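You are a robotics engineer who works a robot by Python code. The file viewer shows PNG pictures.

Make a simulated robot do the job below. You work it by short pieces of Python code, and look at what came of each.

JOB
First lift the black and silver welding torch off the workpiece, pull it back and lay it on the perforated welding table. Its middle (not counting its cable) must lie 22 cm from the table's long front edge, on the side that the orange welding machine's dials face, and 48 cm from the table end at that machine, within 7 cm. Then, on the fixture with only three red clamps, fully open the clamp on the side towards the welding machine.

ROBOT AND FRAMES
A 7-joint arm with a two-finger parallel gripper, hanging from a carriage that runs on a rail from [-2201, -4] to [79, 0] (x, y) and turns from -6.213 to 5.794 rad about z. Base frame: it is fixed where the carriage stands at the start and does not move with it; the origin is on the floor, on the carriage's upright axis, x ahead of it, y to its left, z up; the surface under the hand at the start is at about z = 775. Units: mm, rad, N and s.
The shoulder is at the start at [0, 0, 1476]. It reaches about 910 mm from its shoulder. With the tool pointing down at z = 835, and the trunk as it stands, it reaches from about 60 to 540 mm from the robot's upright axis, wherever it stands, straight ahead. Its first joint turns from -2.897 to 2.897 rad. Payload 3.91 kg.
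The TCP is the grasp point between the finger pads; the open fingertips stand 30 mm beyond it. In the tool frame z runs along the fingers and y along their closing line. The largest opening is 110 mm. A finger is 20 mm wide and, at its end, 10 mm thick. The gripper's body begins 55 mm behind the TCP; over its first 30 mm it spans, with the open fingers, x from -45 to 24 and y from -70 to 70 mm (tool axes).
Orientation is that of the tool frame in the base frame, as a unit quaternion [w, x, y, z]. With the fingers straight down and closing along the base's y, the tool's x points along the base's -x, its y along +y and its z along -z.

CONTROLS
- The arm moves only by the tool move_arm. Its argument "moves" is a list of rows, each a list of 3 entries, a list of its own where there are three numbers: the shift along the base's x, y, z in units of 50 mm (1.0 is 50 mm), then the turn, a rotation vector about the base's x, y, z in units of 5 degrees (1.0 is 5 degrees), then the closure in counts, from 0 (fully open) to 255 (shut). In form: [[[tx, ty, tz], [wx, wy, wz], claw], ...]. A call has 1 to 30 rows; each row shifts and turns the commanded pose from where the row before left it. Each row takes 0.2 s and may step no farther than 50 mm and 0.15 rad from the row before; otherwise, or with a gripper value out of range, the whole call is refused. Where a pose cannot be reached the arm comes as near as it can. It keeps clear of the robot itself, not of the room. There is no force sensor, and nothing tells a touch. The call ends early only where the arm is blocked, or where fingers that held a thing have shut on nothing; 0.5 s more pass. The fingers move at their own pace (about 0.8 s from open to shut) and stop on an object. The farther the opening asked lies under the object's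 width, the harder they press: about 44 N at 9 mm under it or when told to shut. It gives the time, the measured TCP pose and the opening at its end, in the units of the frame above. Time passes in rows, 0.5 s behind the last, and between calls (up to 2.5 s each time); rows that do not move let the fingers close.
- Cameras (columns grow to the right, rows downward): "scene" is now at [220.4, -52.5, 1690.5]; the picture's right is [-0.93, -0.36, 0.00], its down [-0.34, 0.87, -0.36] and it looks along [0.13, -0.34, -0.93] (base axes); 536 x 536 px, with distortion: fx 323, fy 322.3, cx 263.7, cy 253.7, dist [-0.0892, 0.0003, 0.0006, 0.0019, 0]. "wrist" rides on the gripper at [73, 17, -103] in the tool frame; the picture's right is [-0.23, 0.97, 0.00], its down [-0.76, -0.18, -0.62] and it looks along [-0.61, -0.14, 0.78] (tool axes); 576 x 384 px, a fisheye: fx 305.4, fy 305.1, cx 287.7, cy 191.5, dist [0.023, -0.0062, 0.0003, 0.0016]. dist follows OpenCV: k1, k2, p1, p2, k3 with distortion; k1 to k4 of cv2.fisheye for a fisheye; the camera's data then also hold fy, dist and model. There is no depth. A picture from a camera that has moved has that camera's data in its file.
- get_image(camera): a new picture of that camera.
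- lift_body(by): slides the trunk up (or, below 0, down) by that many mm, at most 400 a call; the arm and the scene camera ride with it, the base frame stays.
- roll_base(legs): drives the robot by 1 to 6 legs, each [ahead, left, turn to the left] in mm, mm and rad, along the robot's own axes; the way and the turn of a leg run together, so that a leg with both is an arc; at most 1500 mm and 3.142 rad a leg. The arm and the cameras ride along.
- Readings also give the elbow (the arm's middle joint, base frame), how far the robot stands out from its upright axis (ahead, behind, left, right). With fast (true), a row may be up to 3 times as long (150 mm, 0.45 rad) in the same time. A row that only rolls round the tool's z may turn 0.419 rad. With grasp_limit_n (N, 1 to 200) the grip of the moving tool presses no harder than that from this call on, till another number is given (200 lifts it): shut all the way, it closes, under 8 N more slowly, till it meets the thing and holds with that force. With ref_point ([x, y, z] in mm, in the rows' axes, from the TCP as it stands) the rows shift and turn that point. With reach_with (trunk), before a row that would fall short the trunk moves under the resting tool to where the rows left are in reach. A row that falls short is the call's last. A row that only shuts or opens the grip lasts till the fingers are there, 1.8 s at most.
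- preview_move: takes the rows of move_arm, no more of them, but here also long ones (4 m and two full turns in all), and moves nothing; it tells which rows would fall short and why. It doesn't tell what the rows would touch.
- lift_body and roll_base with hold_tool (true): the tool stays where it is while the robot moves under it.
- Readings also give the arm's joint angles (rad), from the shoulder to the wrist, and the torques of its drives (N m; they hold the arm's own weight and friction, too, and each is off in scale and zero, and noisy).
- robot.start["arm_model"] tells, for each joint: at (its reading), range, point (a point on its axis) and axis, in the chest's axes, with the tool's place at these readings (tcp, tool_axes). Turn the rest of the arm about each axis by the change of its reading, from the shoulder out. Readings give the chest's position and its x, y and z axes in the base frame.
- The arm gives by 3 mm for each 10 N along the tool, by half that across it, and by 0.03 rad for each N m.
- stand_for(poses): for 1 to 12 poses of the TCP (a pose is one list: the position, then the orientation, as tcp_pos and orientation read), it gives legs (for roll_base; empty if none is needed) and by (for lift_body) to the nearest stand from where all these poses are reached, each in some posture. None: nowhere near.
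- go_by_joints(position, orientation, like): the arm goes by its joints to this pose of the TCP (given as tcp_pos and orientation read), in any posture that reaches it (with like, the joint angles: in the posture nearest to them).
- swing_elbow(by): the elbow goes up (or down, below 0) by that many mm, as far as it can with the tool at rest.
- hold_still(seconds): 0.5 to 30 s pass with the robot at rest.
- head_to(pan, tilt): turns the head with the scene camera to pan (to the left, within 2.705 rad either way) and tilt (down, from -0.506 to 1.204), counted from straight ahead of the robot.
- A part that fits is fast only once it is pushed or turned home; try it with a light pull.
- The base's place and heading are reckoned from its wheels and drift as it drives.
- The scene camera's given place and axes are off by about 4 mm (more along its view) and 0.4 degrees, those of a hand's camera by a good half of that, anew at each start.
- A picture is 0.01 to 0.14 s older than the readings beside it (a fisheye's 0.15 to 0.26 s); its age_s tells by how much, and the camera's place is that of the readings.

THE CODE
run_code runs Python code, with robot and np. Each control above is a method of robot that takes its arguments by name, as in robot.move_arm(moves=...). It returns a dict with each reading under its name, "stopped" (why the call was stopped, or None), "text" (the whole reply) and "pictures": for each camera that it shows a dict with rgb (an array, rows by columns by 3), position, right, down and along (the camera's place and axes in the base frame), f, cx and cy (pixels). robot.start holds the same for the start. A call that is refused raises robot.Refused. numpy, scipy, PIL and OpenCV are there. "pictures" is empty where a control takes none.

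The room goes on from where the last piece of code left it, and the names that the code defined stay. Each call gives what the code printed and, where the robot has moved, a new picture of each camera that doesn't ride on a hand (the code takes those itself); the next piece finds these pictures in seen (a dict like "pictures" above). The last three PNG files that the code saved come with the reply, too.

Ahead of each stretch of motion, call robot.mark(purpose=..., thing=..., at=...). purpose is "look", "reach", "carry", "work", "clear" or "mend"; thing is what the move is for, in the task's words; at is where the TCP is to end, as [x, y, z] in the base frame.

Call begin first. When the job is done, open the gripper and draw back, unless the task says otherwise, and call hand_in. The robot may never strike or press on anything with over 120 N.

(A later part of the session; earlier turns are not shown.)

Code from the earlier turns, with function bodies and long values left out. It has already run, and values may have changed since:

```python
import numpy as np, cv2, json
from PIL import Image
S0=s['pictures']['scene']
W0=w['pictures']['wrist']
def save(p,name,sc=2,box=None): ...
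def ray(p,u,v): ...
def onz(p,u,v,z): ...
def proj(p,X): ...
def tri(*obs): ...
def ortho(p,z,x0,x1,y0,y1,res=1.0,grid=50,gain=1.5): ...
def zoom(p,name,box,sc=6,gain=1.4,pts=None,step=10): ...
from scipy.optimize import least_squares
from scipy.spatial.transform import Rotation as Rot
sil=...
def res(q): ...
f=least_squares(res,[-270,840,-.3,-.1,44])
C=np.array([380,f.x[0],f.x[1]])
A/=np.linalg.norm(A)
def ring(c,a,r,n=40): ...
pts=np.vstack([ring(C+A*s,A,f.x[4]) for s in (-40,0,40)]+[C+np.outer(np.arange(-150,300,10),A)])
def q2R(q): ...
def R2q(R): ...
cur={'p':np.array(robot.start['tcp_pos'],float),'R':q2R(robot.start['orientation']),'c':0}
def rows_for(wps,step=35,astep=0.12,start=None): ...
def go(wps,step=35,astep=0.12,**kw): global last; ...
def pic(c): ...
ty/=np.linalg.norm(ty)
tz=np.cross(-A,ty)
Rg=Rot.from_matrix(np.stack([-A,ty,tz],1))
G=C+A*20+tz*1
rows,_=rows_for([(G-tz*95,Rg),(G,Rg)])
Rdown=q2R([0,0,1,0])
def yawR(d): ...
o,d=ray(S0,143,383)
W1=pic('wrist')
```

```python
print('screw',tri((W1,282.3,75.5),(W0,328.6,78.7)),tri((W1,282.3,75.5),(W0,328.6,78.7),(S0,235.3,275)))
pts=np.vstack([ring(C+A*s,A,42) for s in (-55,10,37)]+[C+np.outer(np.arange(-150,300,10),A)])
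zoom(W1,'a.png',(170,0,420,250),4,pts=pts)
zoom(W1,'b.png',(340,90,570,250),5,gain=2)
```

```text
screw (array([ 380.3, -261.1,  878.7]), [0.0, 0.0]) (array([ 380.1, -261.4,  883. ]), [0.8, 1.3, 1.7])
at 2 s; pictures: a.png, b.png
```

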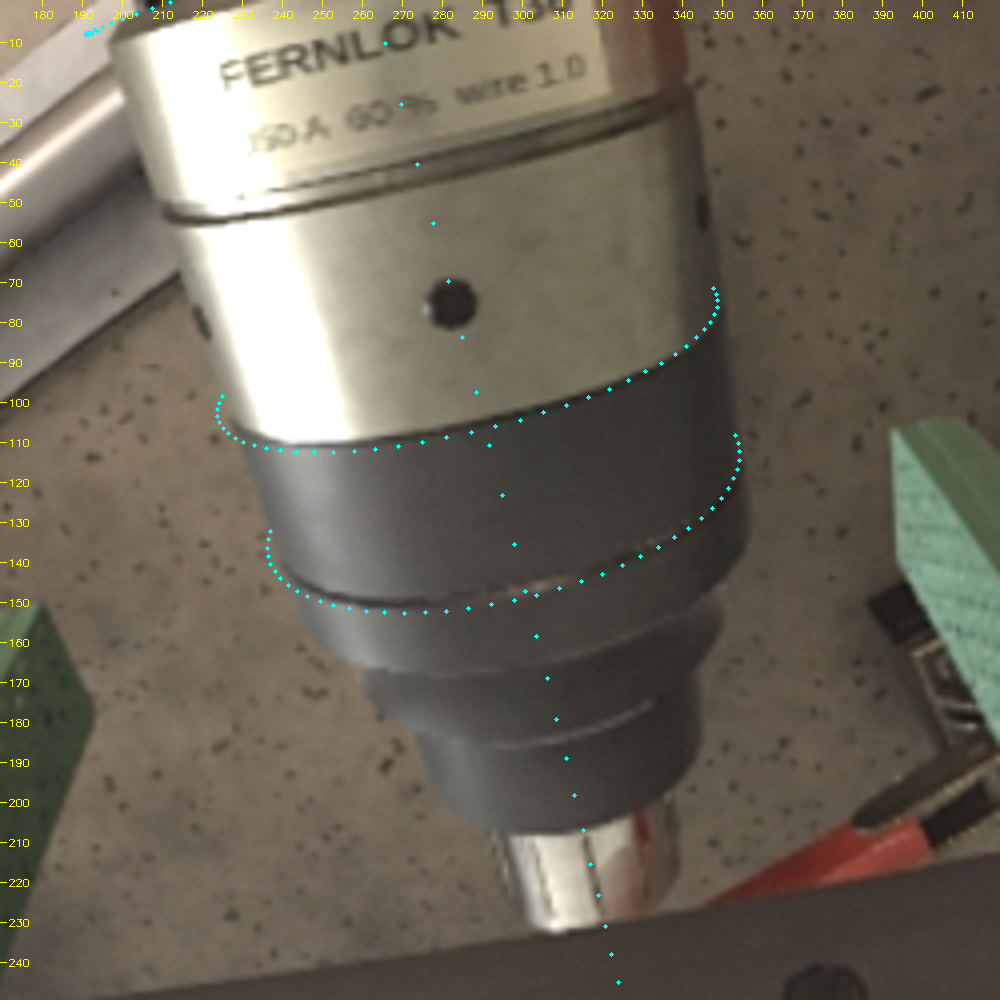

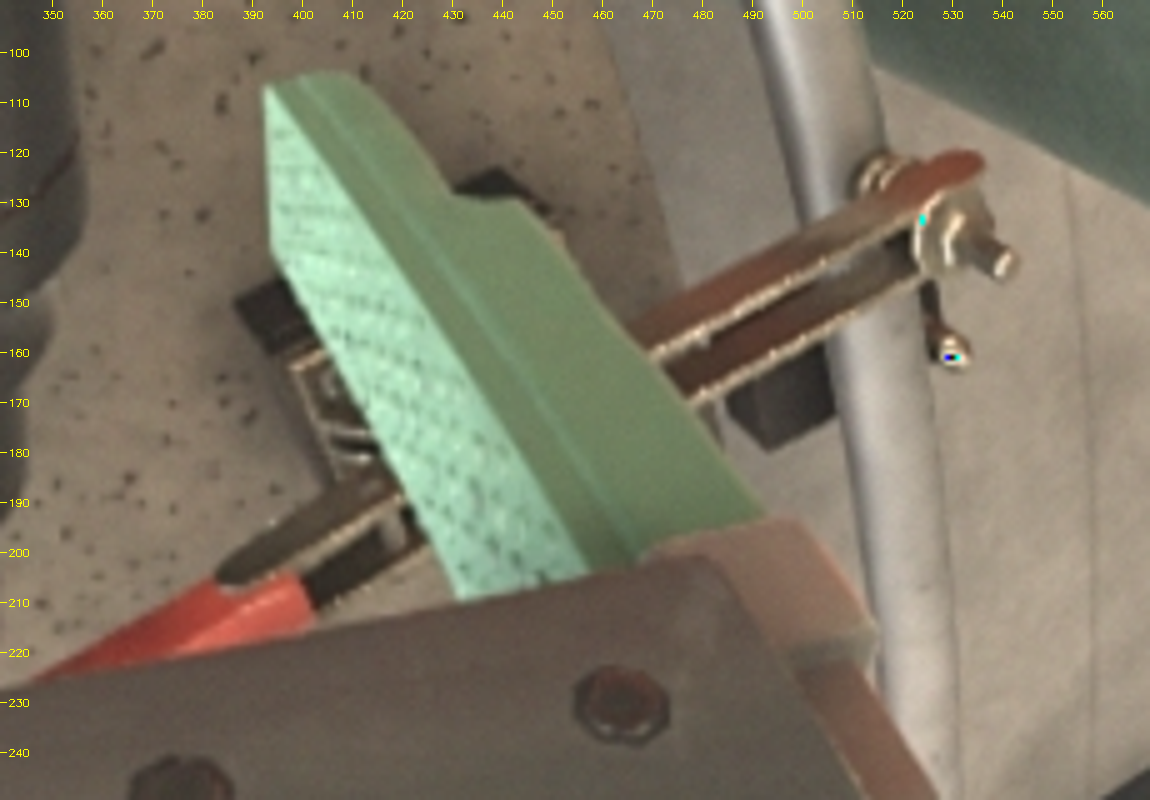

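```python
G=C+A*21+tz*2+ty*0.7
robot.mark(purpose='reach',thing='welding torch',at=G.tolist())
r=go([(G-tz*20,Rg,0,28),(G,Rg,0,12),(G,Rg,255)])
W2=pic('wrist');S2=pic('scene');save(W2,'a.png',2);zoom(W2,'b.png',(380,120,576,300),5,gain=2)
```

```text
6 rows; stopped: None
t: 4.0
tcp_pos: [400.3, -270.3, 838.2]
orientation: [-0.078, 0.165, 0.983, 0.013]
width: 84.7
joint angles: [0.543, 0.476, 0.07, 0.794, -0.075, -1.422, -0.251]
joint torques: [-0.1, 16.41, -0.34, 5.53, -0.08, -0.21, 0.02]
elbow: [165.8, -104.3, 1177.2]
joints allow a turn about the tool's z of: [3.316, -2.793]
trunk travel left (down, up): [-399.0, 181.0]
robot x, y, heading: [-2.7, 3.0, -0.002]
stands out: [489.0, 97.0, 97.0, 336.0]
chest position: [0.1, -0.6, 1477.1]
chest axes: [[1.0, 0.0, 0.0001], [0.0, 1.0, 0.0], [-0.0001, 0.0, 1.0]]
head pan, tilt: [-1.201, 1.201]
err [ 0.802 -0.178  2.034] [-0.085 -0.214  0.125]
at 4 s; pictures: scene, a.png, b.png
```

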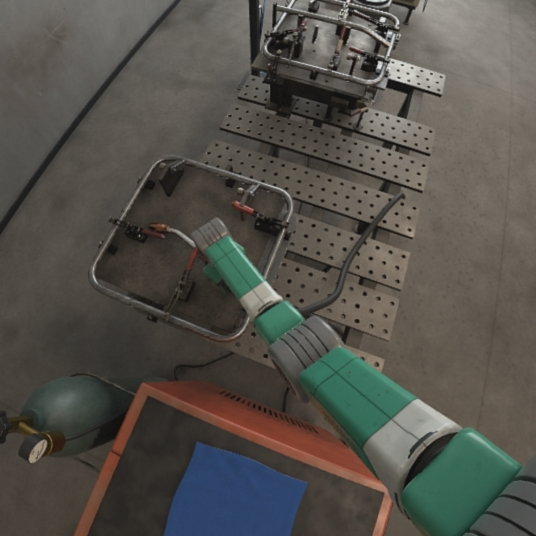

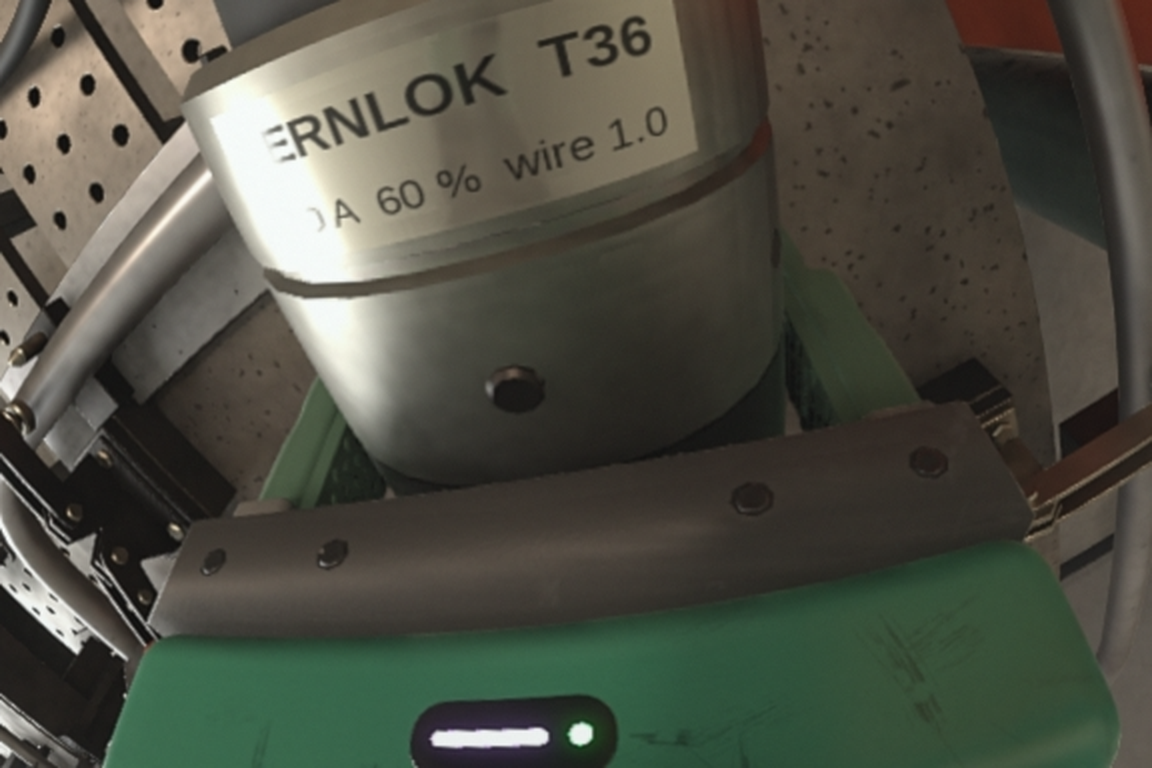

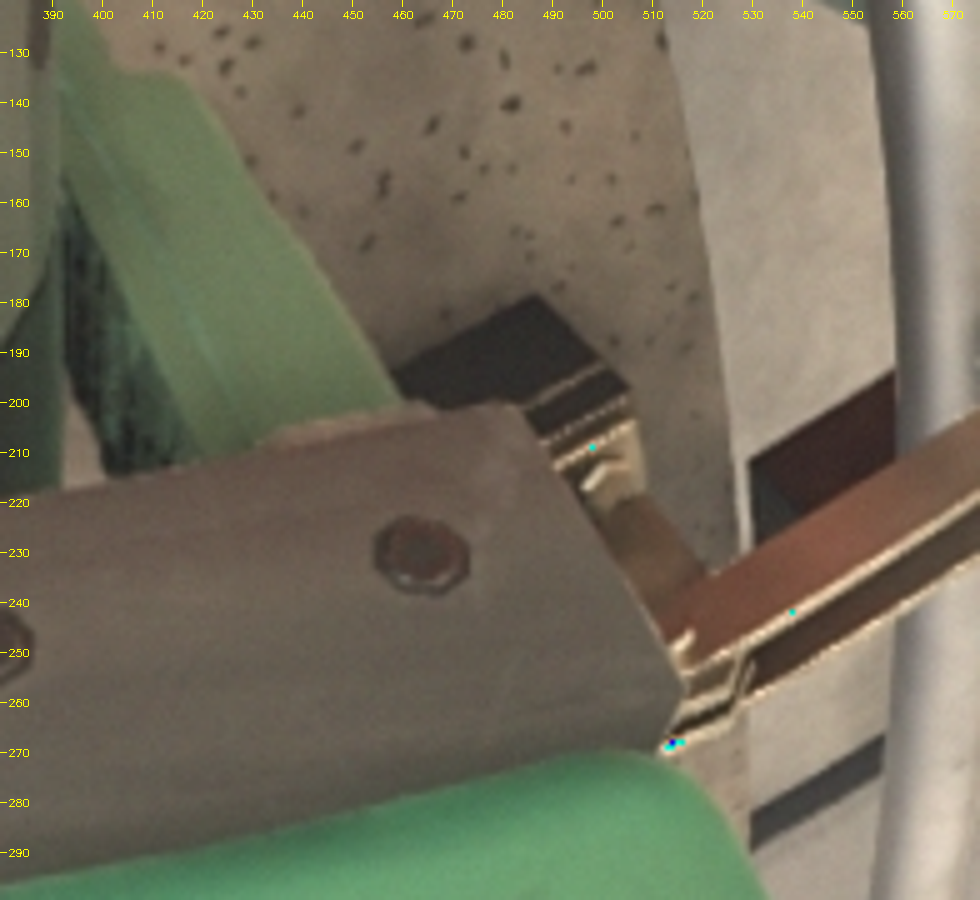

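```python
P1=G+[-45,-40,115]
robot.mark(purpose='carry',thing='welding torch',at=P1.tolist())
r=go([(G+[-5,-11,9],Rg,255,8),(G+[-12,-25,28],Rg,255,13),(P1,yawR(-22),255,25)])
W3=pic('wrist');S3=pic('scene');save(W3,'a.png',2);zoom(S3,'b.png',(90,150,430,400),3,step=20)
```

```text
8 rows; stopped: None
t: 6.7
tcp_pos: [355.9, -309.6, 951.8]
orientation: [0.004, 0.189, 0.982, 0.001]
width: 84.1
joint angles: [0.621, 0.253, 0.124, 1.473, -0.023, -1.717, -0.365]
joint torques: [-0.71, 21.69, -0.75, 12.8, -0.15, -0.52, 0.15]
elbow: [101.3, -75.8, 1142.0]
joints allow a turn about the tool's z of: [3.491, -2.793]
trunk travel left (down, up): [-399.0, 181.0]
robot x, y, heading: [-2.7, 3.0, -0.002]
stands out: [409.0, 99.0, 99.0, 371.0]
chest position: [-0.3, -0.2, 1477.0]
chest axes: [[1.0, 0.0, -0.0006], [0.0, 1.0, 0.0005], [0.0006, -0.0005, 1.0]]
head pan, tilt: [-1.201, 1.201]
err [1.402 0.522 0.634] [ 0.025 -0.472  0.212]
at 7 s; pictures: scene, a.png, b.png
```

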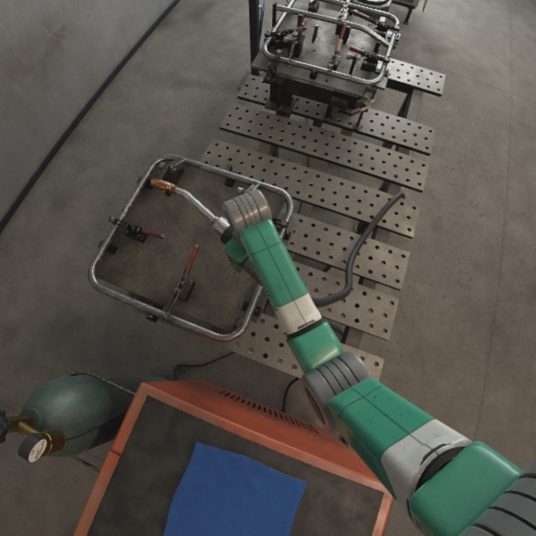

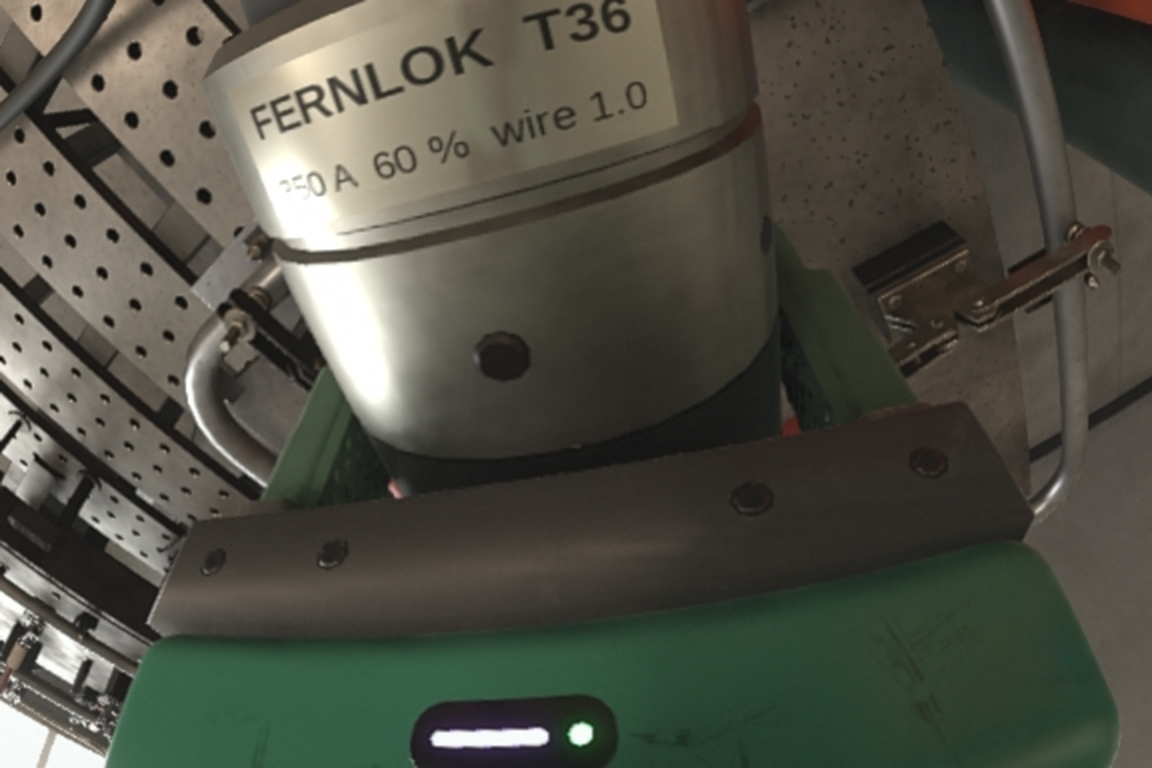

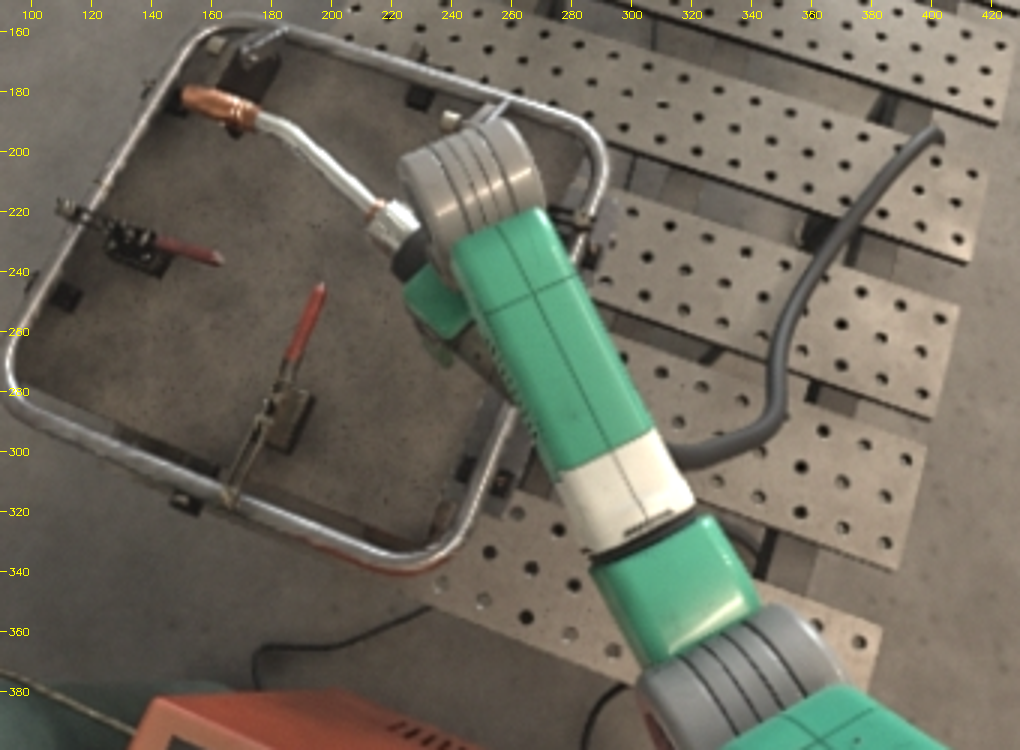

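```python
W3b=pic('wrist')
def tool_cam(p,r):
    R=q2R(r['orientation']).as_matrix(); q=dict(p)
    q['position']=R.T@(np.array(p['position'])-np.array(r['tcp_pos']))
    for k in('right','down','along'): q[k]=R.T@np.array(p[k])
    return q
r3=last
T3=tool_cam(W3b,r3); print(T3['position'])
T2=dict(T3);T2['rgb']=W2['rgb']
zoom(T2,'a.png',(80,0,410,260),3,step=20);zoom(T3,'b.png',(80,0,410,260),3,step=20)
zoom(W3,'c.png',(385,90,576,240),6,gain=2)
print(onz(S3,151,180.5,945),onz(S3,176,189.5,950),onz(S3,215,219,952))
```

```text
[  74.379   15.871 -100.504]
[ 693.898 -411.992  945.   ] [ 611.519 -407.99   950.   ] [ 474.467 -363.35   952.   ]
at 7 s; pictures: a.png, b.png, c.png
```

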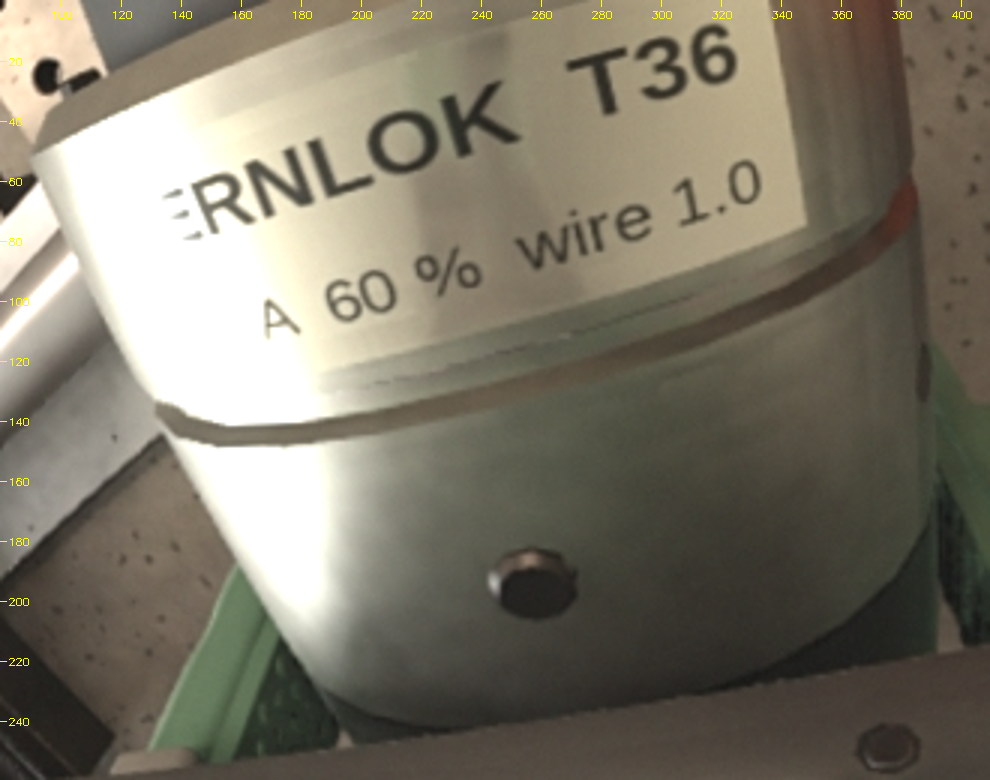

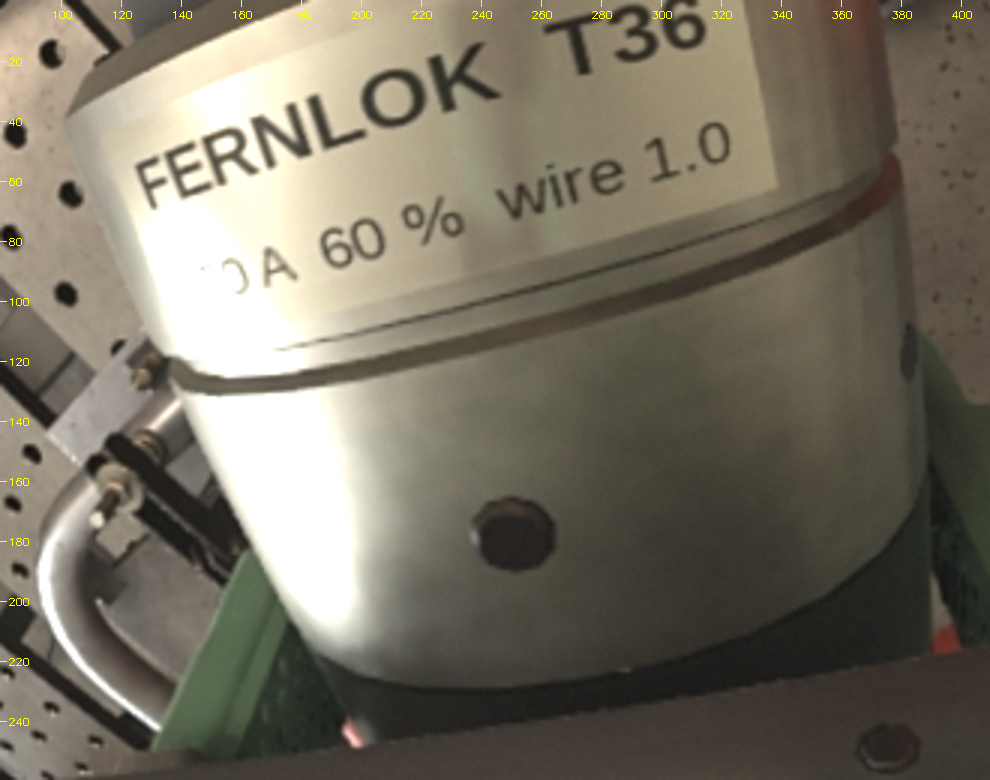

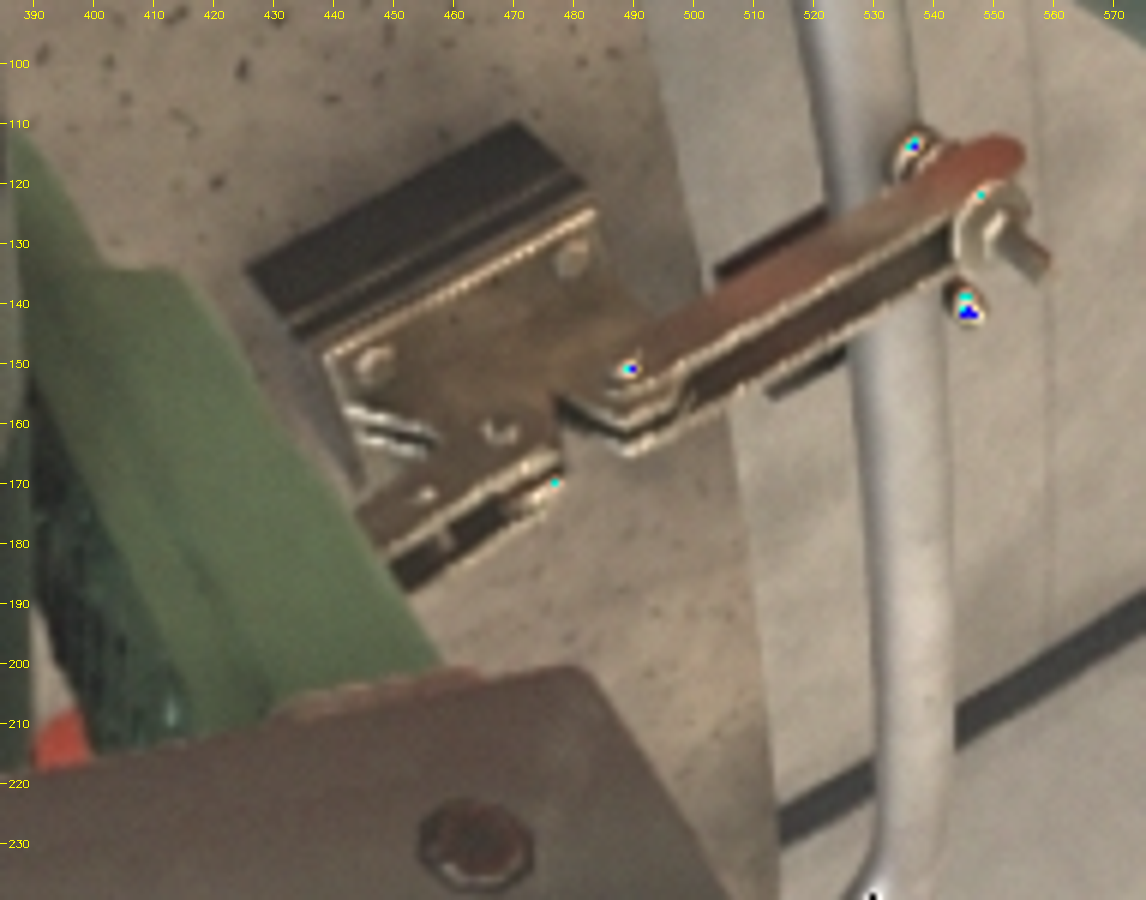

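```python
TC=tool_cam(W0,robot.start); print(TC['position'])
def cyl_hit(u,v,r=42.5):
    o,d=ray(TC,u,v); a=d[1]**2+d[2]**2;b=2*(o[1]*d[1]+o[2]*d[2]);c=o[1]**2+o[2]**2-r*r
    D=b*b-4*a*c
    return None if D<0 else o+d*(-b-np.sqrt(D))/2/a
def inhand(W):
    sift=cv2.SIFT_create(); m=np.zeros((384,576),np.uint8); cv2.fillPoly(m,[np.array([[110,40],[200,0],[370,0],[370,190],[200,225]])],255)
    g=lambda p:cv2.cvtColor(p['rgb'],cv2.COLOR_RGB2GRAY)
    k1,d1=sift.detectAndCompute(g(W2),m);k2,d2=sift.detectAndCompute(g(W),m)
    ms=[a for a,b in cv2.BFMatcher().knnMatch(d1,d2,k=2) if a.distance<.7*b.distance]
    X=[];U=[]
    for a in ms:
        x=cyl_hit(*k1[a.queryIdx].pt)
        if x is not None: X.append(x);U.append(k2[a.trainIdx].pt)
    X=np.array(X);U=np.array(U)
    f=least_squares(lambda q:(proj(TC,Rot.from_rotvec(np.radians(q[:3])).apply(X)+q[3:])-U).ravel(),np.zeros(6),loss='soft_l1')
    print(len(X),'rot deg',f.x[:3],'shift',f.x[3:],'res',np.median(abs(f.fun))); return f.x
inhand(W3);inhand(W3b)
# cable: wrist points against scene curve
cs=[(402,193),(390,203),(378,217),(367,232),(357,248),(350,264),(348.5,280),(345,290),(333,297),(320,301.5)]
from scipy.interpolate import splprep,splev
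tck,_=splprep(np.array(cs).T,s=0);cu=np.array(splev(np.linspace(0,1,200),tck)).T
for uv in [(2,56),(22,36),(40,15),(50,1)]:
    b=min((tri((W3,*uv),(S3,*c)) for c in cu),key=lambda t:t[1][0]);print(b)
```

```text
[  73.2   16.6 -102.4]
76 rot deg [-1.971 -1.723  0.372] shift [ 1.243 -0.443  4.368] res 0.1535856984626136
74 rot deg [-2.186 -1.82   0.364] shift [ 1.176 -0.277  4.219] res 0.1764213204872931
(array([  38.8, -682.2,  642.3]), [0.2, 0.2])
(array([  55.7, -622.2,  636.9]), [0.1, 0.1])
(array([  69.2, -563.1,  642.3]), [0.1, 0.1])
(array([  74.9, -528.7,  649.3]), [0.3, 0.3])
at 7 s; pictures: none, as the robot has not moved
```

```python
yaw=-50; ax=np.array([np.cos(np.radians(yaw)),np.sin(np.radians(yaw)),0])
goal=np.array([90,-571,0.]); PL=goal-68*ax+[0,0,642]; print(PL)
p0=cur['p'].copy(); p2=np.array([PL[0],PL[1],945]); pm=np.array([110,-330,955.])
wps=[]
for t in np.linspace(0,1,17)[1:]:
    s=0.5*t+0.5*(3*t*t-2*t**3)
    wps.append(((1-s)**2*p0+2*s*(1-s)*pm+s*s*p2,yawR(-22+(yaw+22)*s),255))
print(robot.preview_move(moves=rows_for(wps,45)[0])['text'])
robot.mark(purpose='carry',thing='welding torch',at=PL.tolist())
r=go(wps,45)
W4=pic('wrist');S4=pic('scene');save(W4,'a.png',2);zoom(S4,'b.png',(200,80,536,400),3,step=20);inhand(W4)
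```

```text
[  46.29  -518.909  642.   ]
every row is in reach
16 rows; stopped: None
t: 10.4
tcp_pos: [47.3, -517.1, 944.1]
orientation: [0.004, 0.423, 0.906, 0.006]
width: 84.0
joint angles: [1.159, 0.442, 0.496, 1.229, -0.194, -1.627, -0.749]
joint torques: [-0.33, 25.47, -3.65, 12.75, -0.06, 0.56, -0.21]
elbow: [57.5, -173.2, 1169.0]
joints allow a turn about the tool's z of: [4.189, -2.443]
trunk travel left (down, up): [-399.0, 181.0]
robot x, y, heading: [-2.7, 3.0, -0.002]
stands out: [313.0, 94.0, 95.0, 572.0]
chest position: [0.6, 1.1, 1476.4]
chest axes: [[1.0, 0.0, 0.0], [0.0, 1.0, 0.0014], [0.0, -0.0014, 1.0]]
head pan, tilt: [-1.201, 1.201]
err [ 1.01   1.809 -0.9  ] [ 0.429 -0.706 -0.055]
50 rot deg [-2.634 -2.567  0.913] shift [ 2.467 -0.47   7.228] res 0.22709038277528748
at 11 s; pictures: scene, a.png, b.png
```

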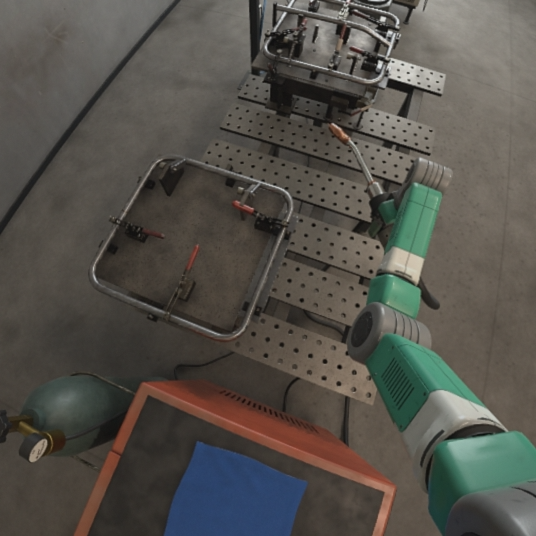

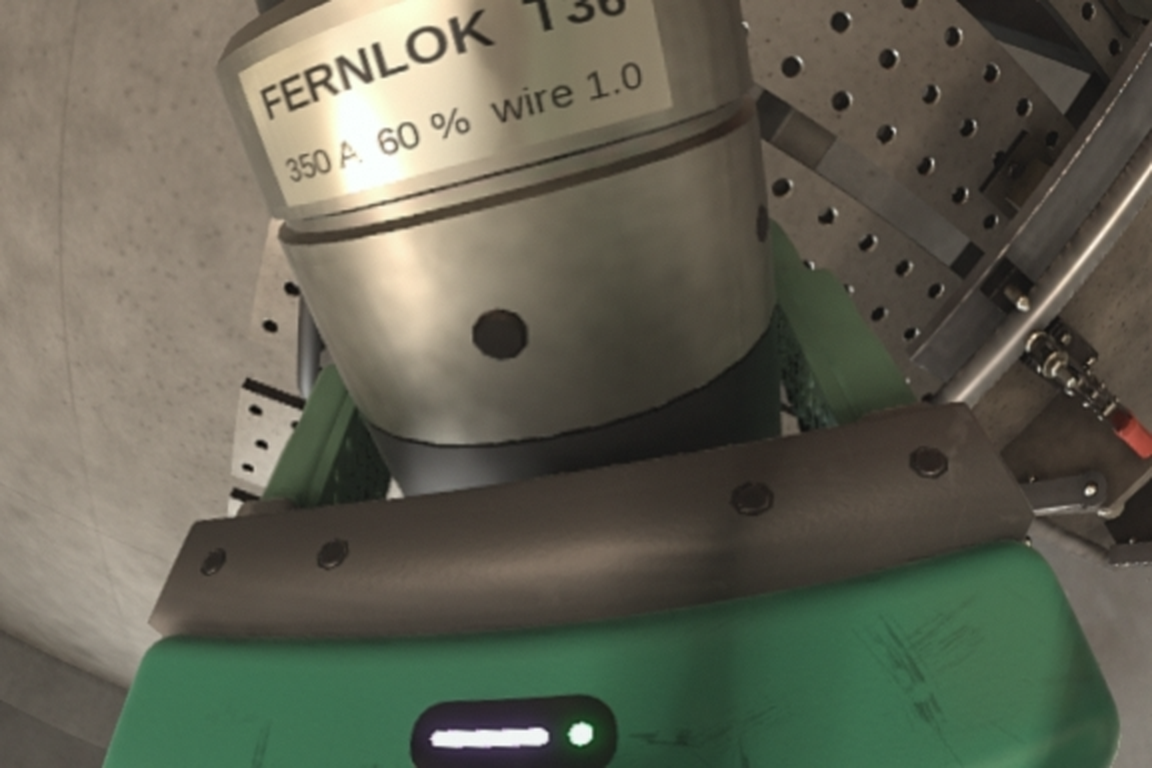

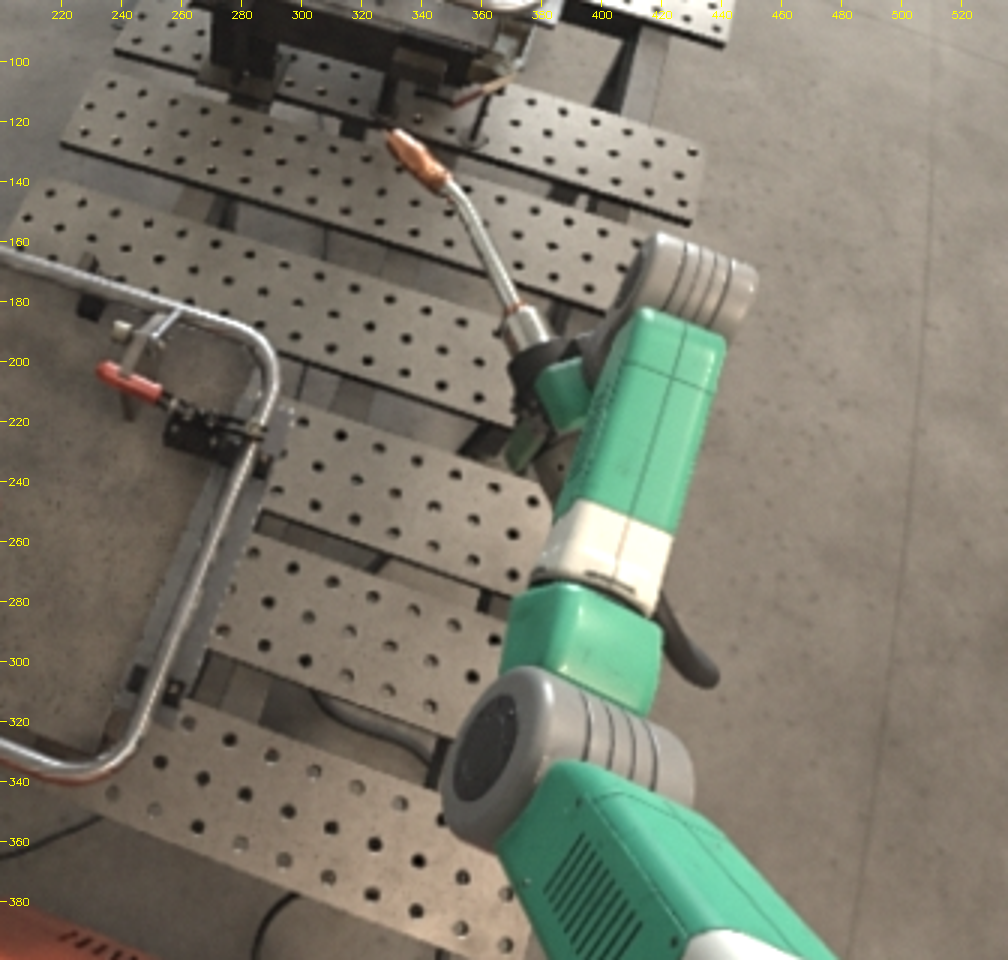

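```python
def blob(p,u,v,rad=7):
    g=cv2.cvtColor(p['rgb'],cv2.COLOR_RGB2GRAY).astype(float)
    for _ in range(3):
        u0,v0=int(round(u)),int(round(v)); a=g[max(0,v0-rad):v0+rad+1,max(0,u0-rad):u0+rad+1]
        w=np.clip(np.median(a)*.65-a,0,None)
        if w.sum()==0: return None
        yy,xx=np.mgrid[:a.shape[0],:a.shape[1]]; u=(w*xx).sum()/w.sum()+max(0,u0-rad); v=(w*yy).sum()/w.sum()+max(0,v0-rad)
    return u,v
for nm,p,pts in [('W4',W4,[(391,93.5),(414,107.5),(434,121),(452,133.5),(468,145)]),('W4b',W4,[(396,33),(421,50),(443,66),(463,82),(480,97),(495,110)]),('W0',W0,[(56,22),(64.5,42),(73,63)]),('W0b',W0,[(19,23),(27,42),(35.5,61),(44,80),(53.5,98),(63,116),(72.5,134),(82.5,150),(92,167)])]:
    b=[blob(p,*q) for q in pts]; X=np.array([onz(p,*q,590) for q in b]); sp=np.linalg.norm(X[-1]-X[0])/(len(X)-1)
    print(nm,X[:,:2].round(1).tolist(),sp,p['position'][2]-(p['position'][2]-590)*50/sp)
Image.fromarray(ortho(S4,590,-250,450,-950,0,res=1)).save('a.png')
Image.fromarray(ortho(W4,590,-250,450,-950,0,res=1)).save('b.png')
print(onz(S4,329.5,123,945),onz(S4,372,182,942),onz(S4,436,306,850),onz(S4,420,280,920))
```

```text
W4 [[238.1, -520.7], [289.4, -521.2], [338.2, -521.2], [387.4, -521.3], [436.9, -520.9]] 49.70447007817095 587.2929039742875
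W4b [[188.2, -434.6], [238.5, -434.4], [289.0, -434.2], [338.7, -434.9], [387.9, -434.8], [437.1, -434.1]] 49.792341629461006 588.1011767470188
W0 [[185.3, -741.0], [235.4, -740.6], [285.6, -740.9]] 50.153996270135096 591.7252962998771
W0b [[135.2, -843.4], [184.9, -843.0], [235.4, -843.1], [285.4, -842.5], [336.1, -846.8], [385.1, -843.3], [435.0, -842.6], [489.4, -870.2], [534.8, -841.8]] 49.95616610811406 589.5069624879259
[ 293.813 -785.881  945.   ] [ 123.968 -628.631  942.   ] [-148.386 -381.979  850.   ] [ -65.408 -406.356  920.   ]
at 11 s; pictures: a.png, b.png
```

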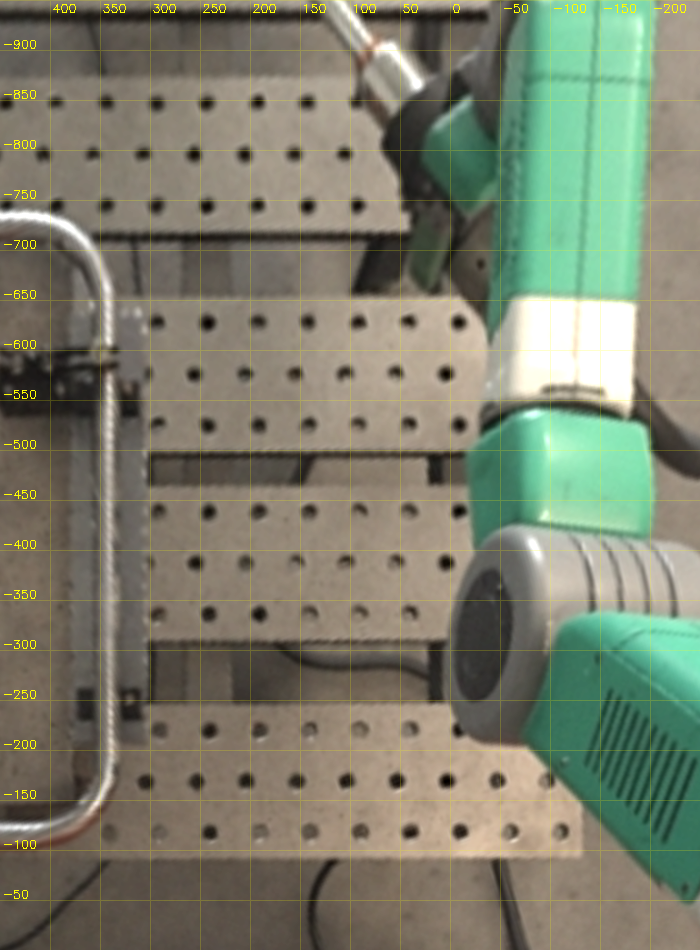

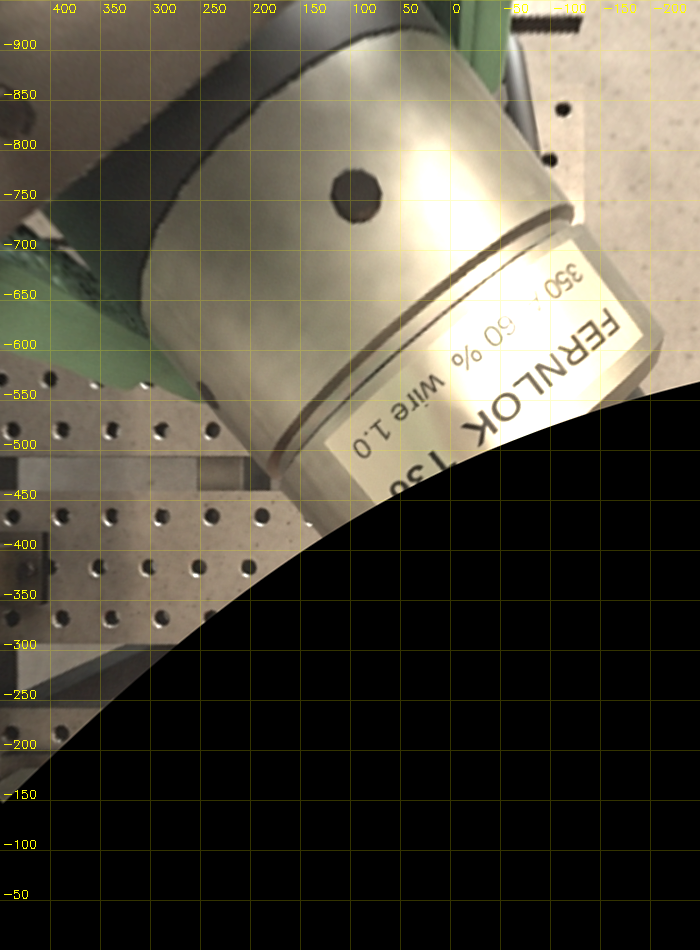

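```python
yaw=-74; ax=np.array([np.cos(np.radians(yaw)),np.sin(np.radians(yaw)),0]); lat=np.array([-ax[1],ax[0],0])
goal=np.array([86,-570,0.]); PL=goal-66*ax+lat*8+[0,0,641]; print(PL)
robot.mark(purpose='carry',thing='welding torch',at=PL.tolist())
Rp=yawR(yaw)*Rot.from_euler('y',2.5,degrees=True)
r=go([([PL[0],PL[1],920],Rp,255)],astep=0.09)
r=robot.lift_body(by=-220); print(r['text']); cur['p']=cur['p']+[0,0,-220]
W5=pic('wrist');S5=pic('scene');save(W5,'a.png',2);zoom(S5,'b.png',(200,80,536,400),3,step=20);inhand(W5)
```

```text
[  75.498 -504.352  641.   ]
5 rows; stopped: None
t: 12.7
tcp_pos: [74.4, -506.0, 920.9]
orientation: [-0.014, 0.601, 0.799, 0.013]
width: 84.0
joint angles: [1.072, 0.45, 0.557, 1.161, -0.239, -1.587, -0.286]
joint torques: [-0.36, 24.21, -4.05, 11.1, -0.39, -0.75, 0.16]
elbow: [73.3, -169.4, 1170.2]
joints allow a turn about the tool's z of: [3.665, -2.967]
trunk travel left (down, up): [-399.0, 181.0]
robot x, y, heading: [-2.7, 3.0, -0.002]
stands out: [313.0, 96.0, 97.0, 557.0]
chest position: [0.3, 0.3, 1475.7]
chest axes: [[1.0, 0.0, -0.0002], [0.0, 1.0, 0.0008], [0.0002, -0.0008, 1.0]]
head pan, tilt: [-1.201, 1.201]
err [-1.098 -1.648  0.9  ] [-0.247 -0.306  0.095]
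t: 15.8
tcp_pos: [77.0, -505.1, 702.3]
orientation: [-0.024, 0.603, 0.797, 0.013]
width: 84.0
joint angles: [1.094, 0.452, 0.513, 1.148, -0.237, -1.599, -0.265]
joint torques: [0.39, 24.09, -2.95, 11.36, -0.11, 0.12, -0.06]
elbow: [69.0, -171.2, 950.5]
trunk travel left (down, up): [-179.0, 401.0]
robot x, y, heading: [-2.7, 3.0, -0.002]
stands out: [313.0, 95.0, 97.0, 557.0]
chest position: [-0.5, 0.9, 1257.6]
chest axes: [[1.0, 0.0, 0.0], [0.0, 1.0, 0.001], [0.0, -0.001, 1.0]]
head pan, tilt: [-1.201, 1.201]
42 rot deg [-2.943 -2.899  0.871] shift [ 2.813 -0.342  8.382] res 0.2598466390484475
at 16 s; pictures: scene, a.png, b.png
```

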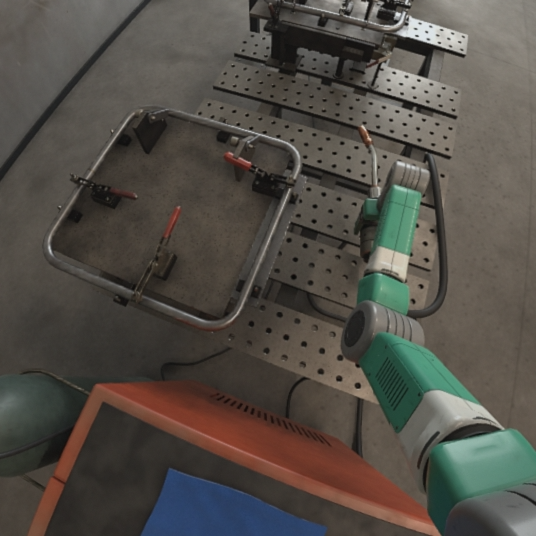

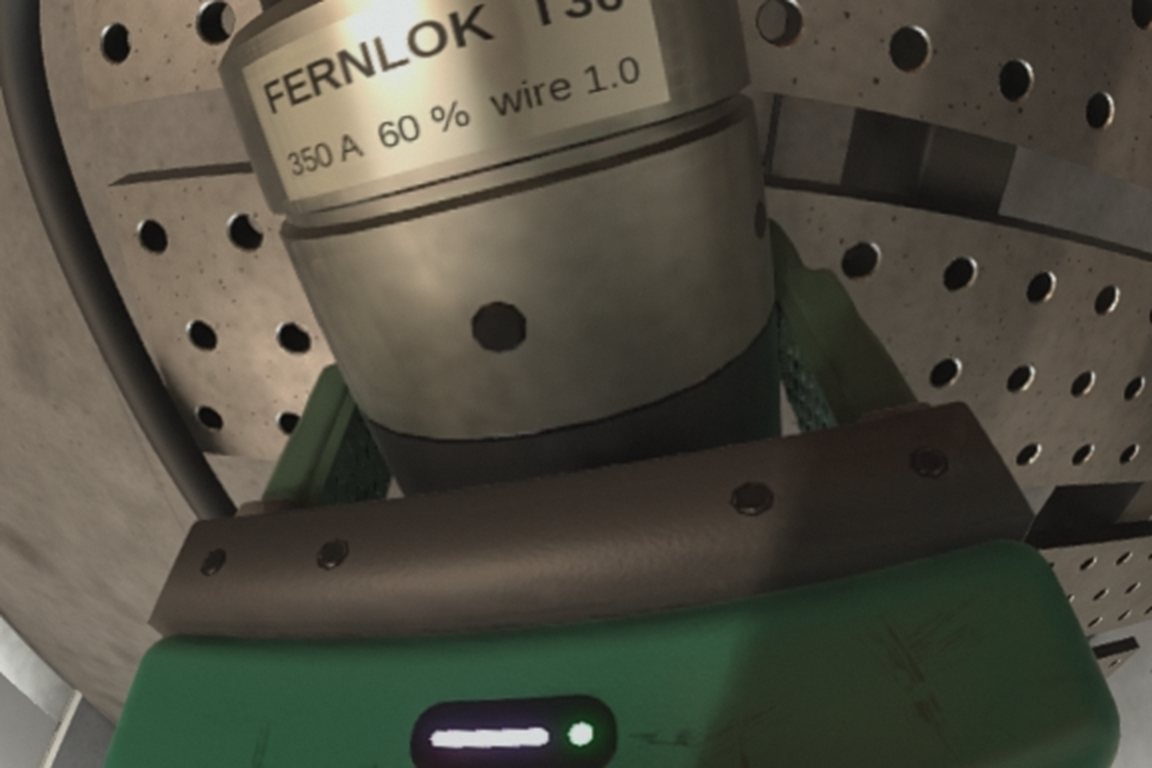

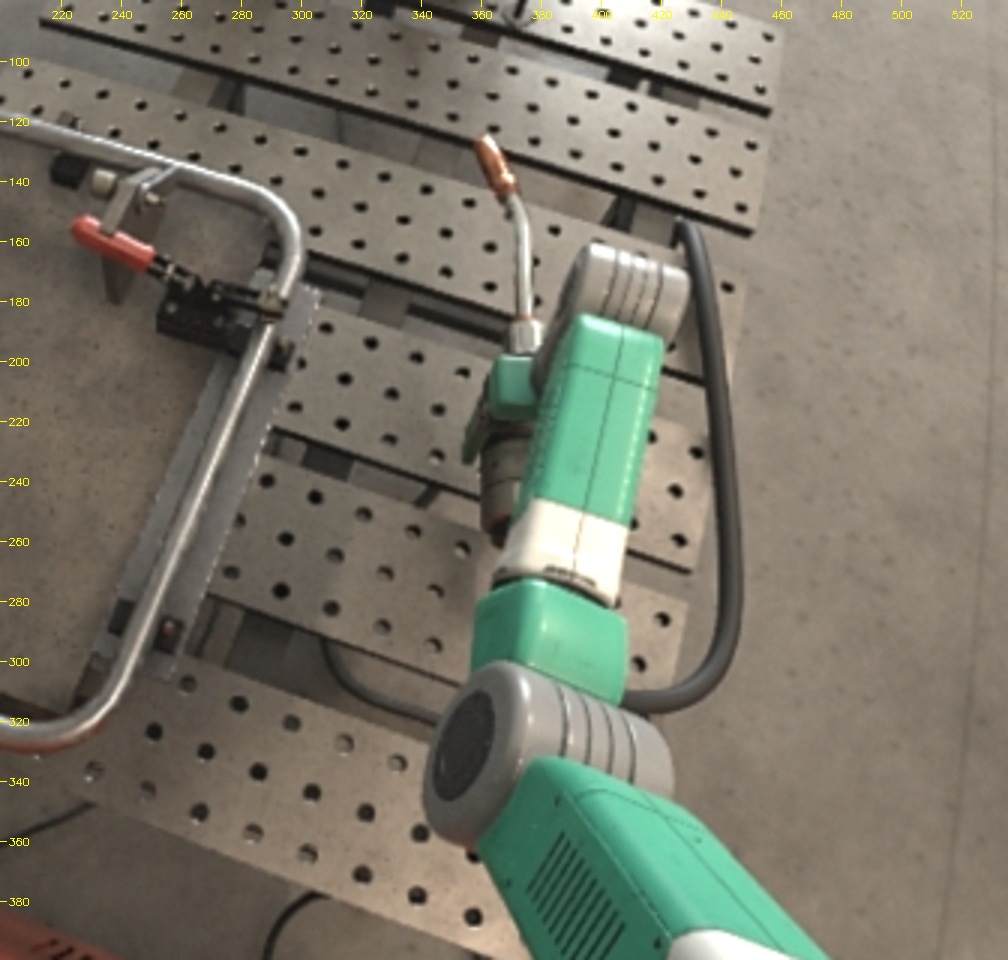

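```python
for pts in [[(430,130),(480,136),(521,143),(553,150)],[(472,186),(510,189),(541,191),(567,194)]]:
    X=np.array([onz(W5,*blob(W5,*q,rad=13),589) for q in pts]); sp=np.linalg.norm(X[2]-X[0])/2; print(X[:,:2].round(1).tolist(),W5['position'][2]-(W5['position'][2]-589)*50/sp)
PL[2]=638
robot.mark(purpose='carry',thing='welding torch',at=PL.tolist())
r=go([(PL+[0,0,18],Rp,255,16),(PL,Rp,255,6)])
W6=pic('wrist');S6=pic('scene');save(W6,'a.png',2);zoom(S6,'b.png',(280,100,500,360),4,step=20);inhand(W6)
```

```text
[[189.2, -523.3], [240.1, -522.9], [290.7, -523.0], [341.5, -523.0]] 592.1027289959566
[[253.1, -574.7], [303.6, -574.6], [354.5, -574.7], [405.2, -574.7]] 591.940658507096
6 rows; stopped: None
t: 17.5
tcp_pos: [76.8, -504.0, 641.1]
orientation: [-0.031, 0.604, 0.796, 0.015]
width: 84.0
joint angles: [1.152, 0.508, 0.508, 0.874, -0.276, -1.396, -0.243]
joint torques: [0.75, 22.7, -3.19, 9.84, 0.02, 0.48, -0.28]
elbow: [64.7, -193.1, 961.6]
joints allow a turn about the tool's z of: [3.491, -2.967]
trunk travel left (down, up): [-179.0, 401.0]
robot x, y, heading: [-2.7, 3.0, -0.002]
stands out: [313.0, 94.0, 97.0, 558.0]
chest position: [-0.3, 0.8, 1257.6]
chest axes: [[1.0, 0.0, 0.0002], [0.0, 1.0, 0.0009], [-0.0002, -0.0009, 1.0]]
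head pan, tilt: [-1.201, 1.201]
err [1.302 0.352 3.1  ] [ 1.107  1.122 -0.365]
59 rot deg [-2.096 -2.501  0.505] shift [ 0.778 -0.393  5.138] res 0.15970660531066017
at 17 s; pictures: scene, a.png, b.png
```

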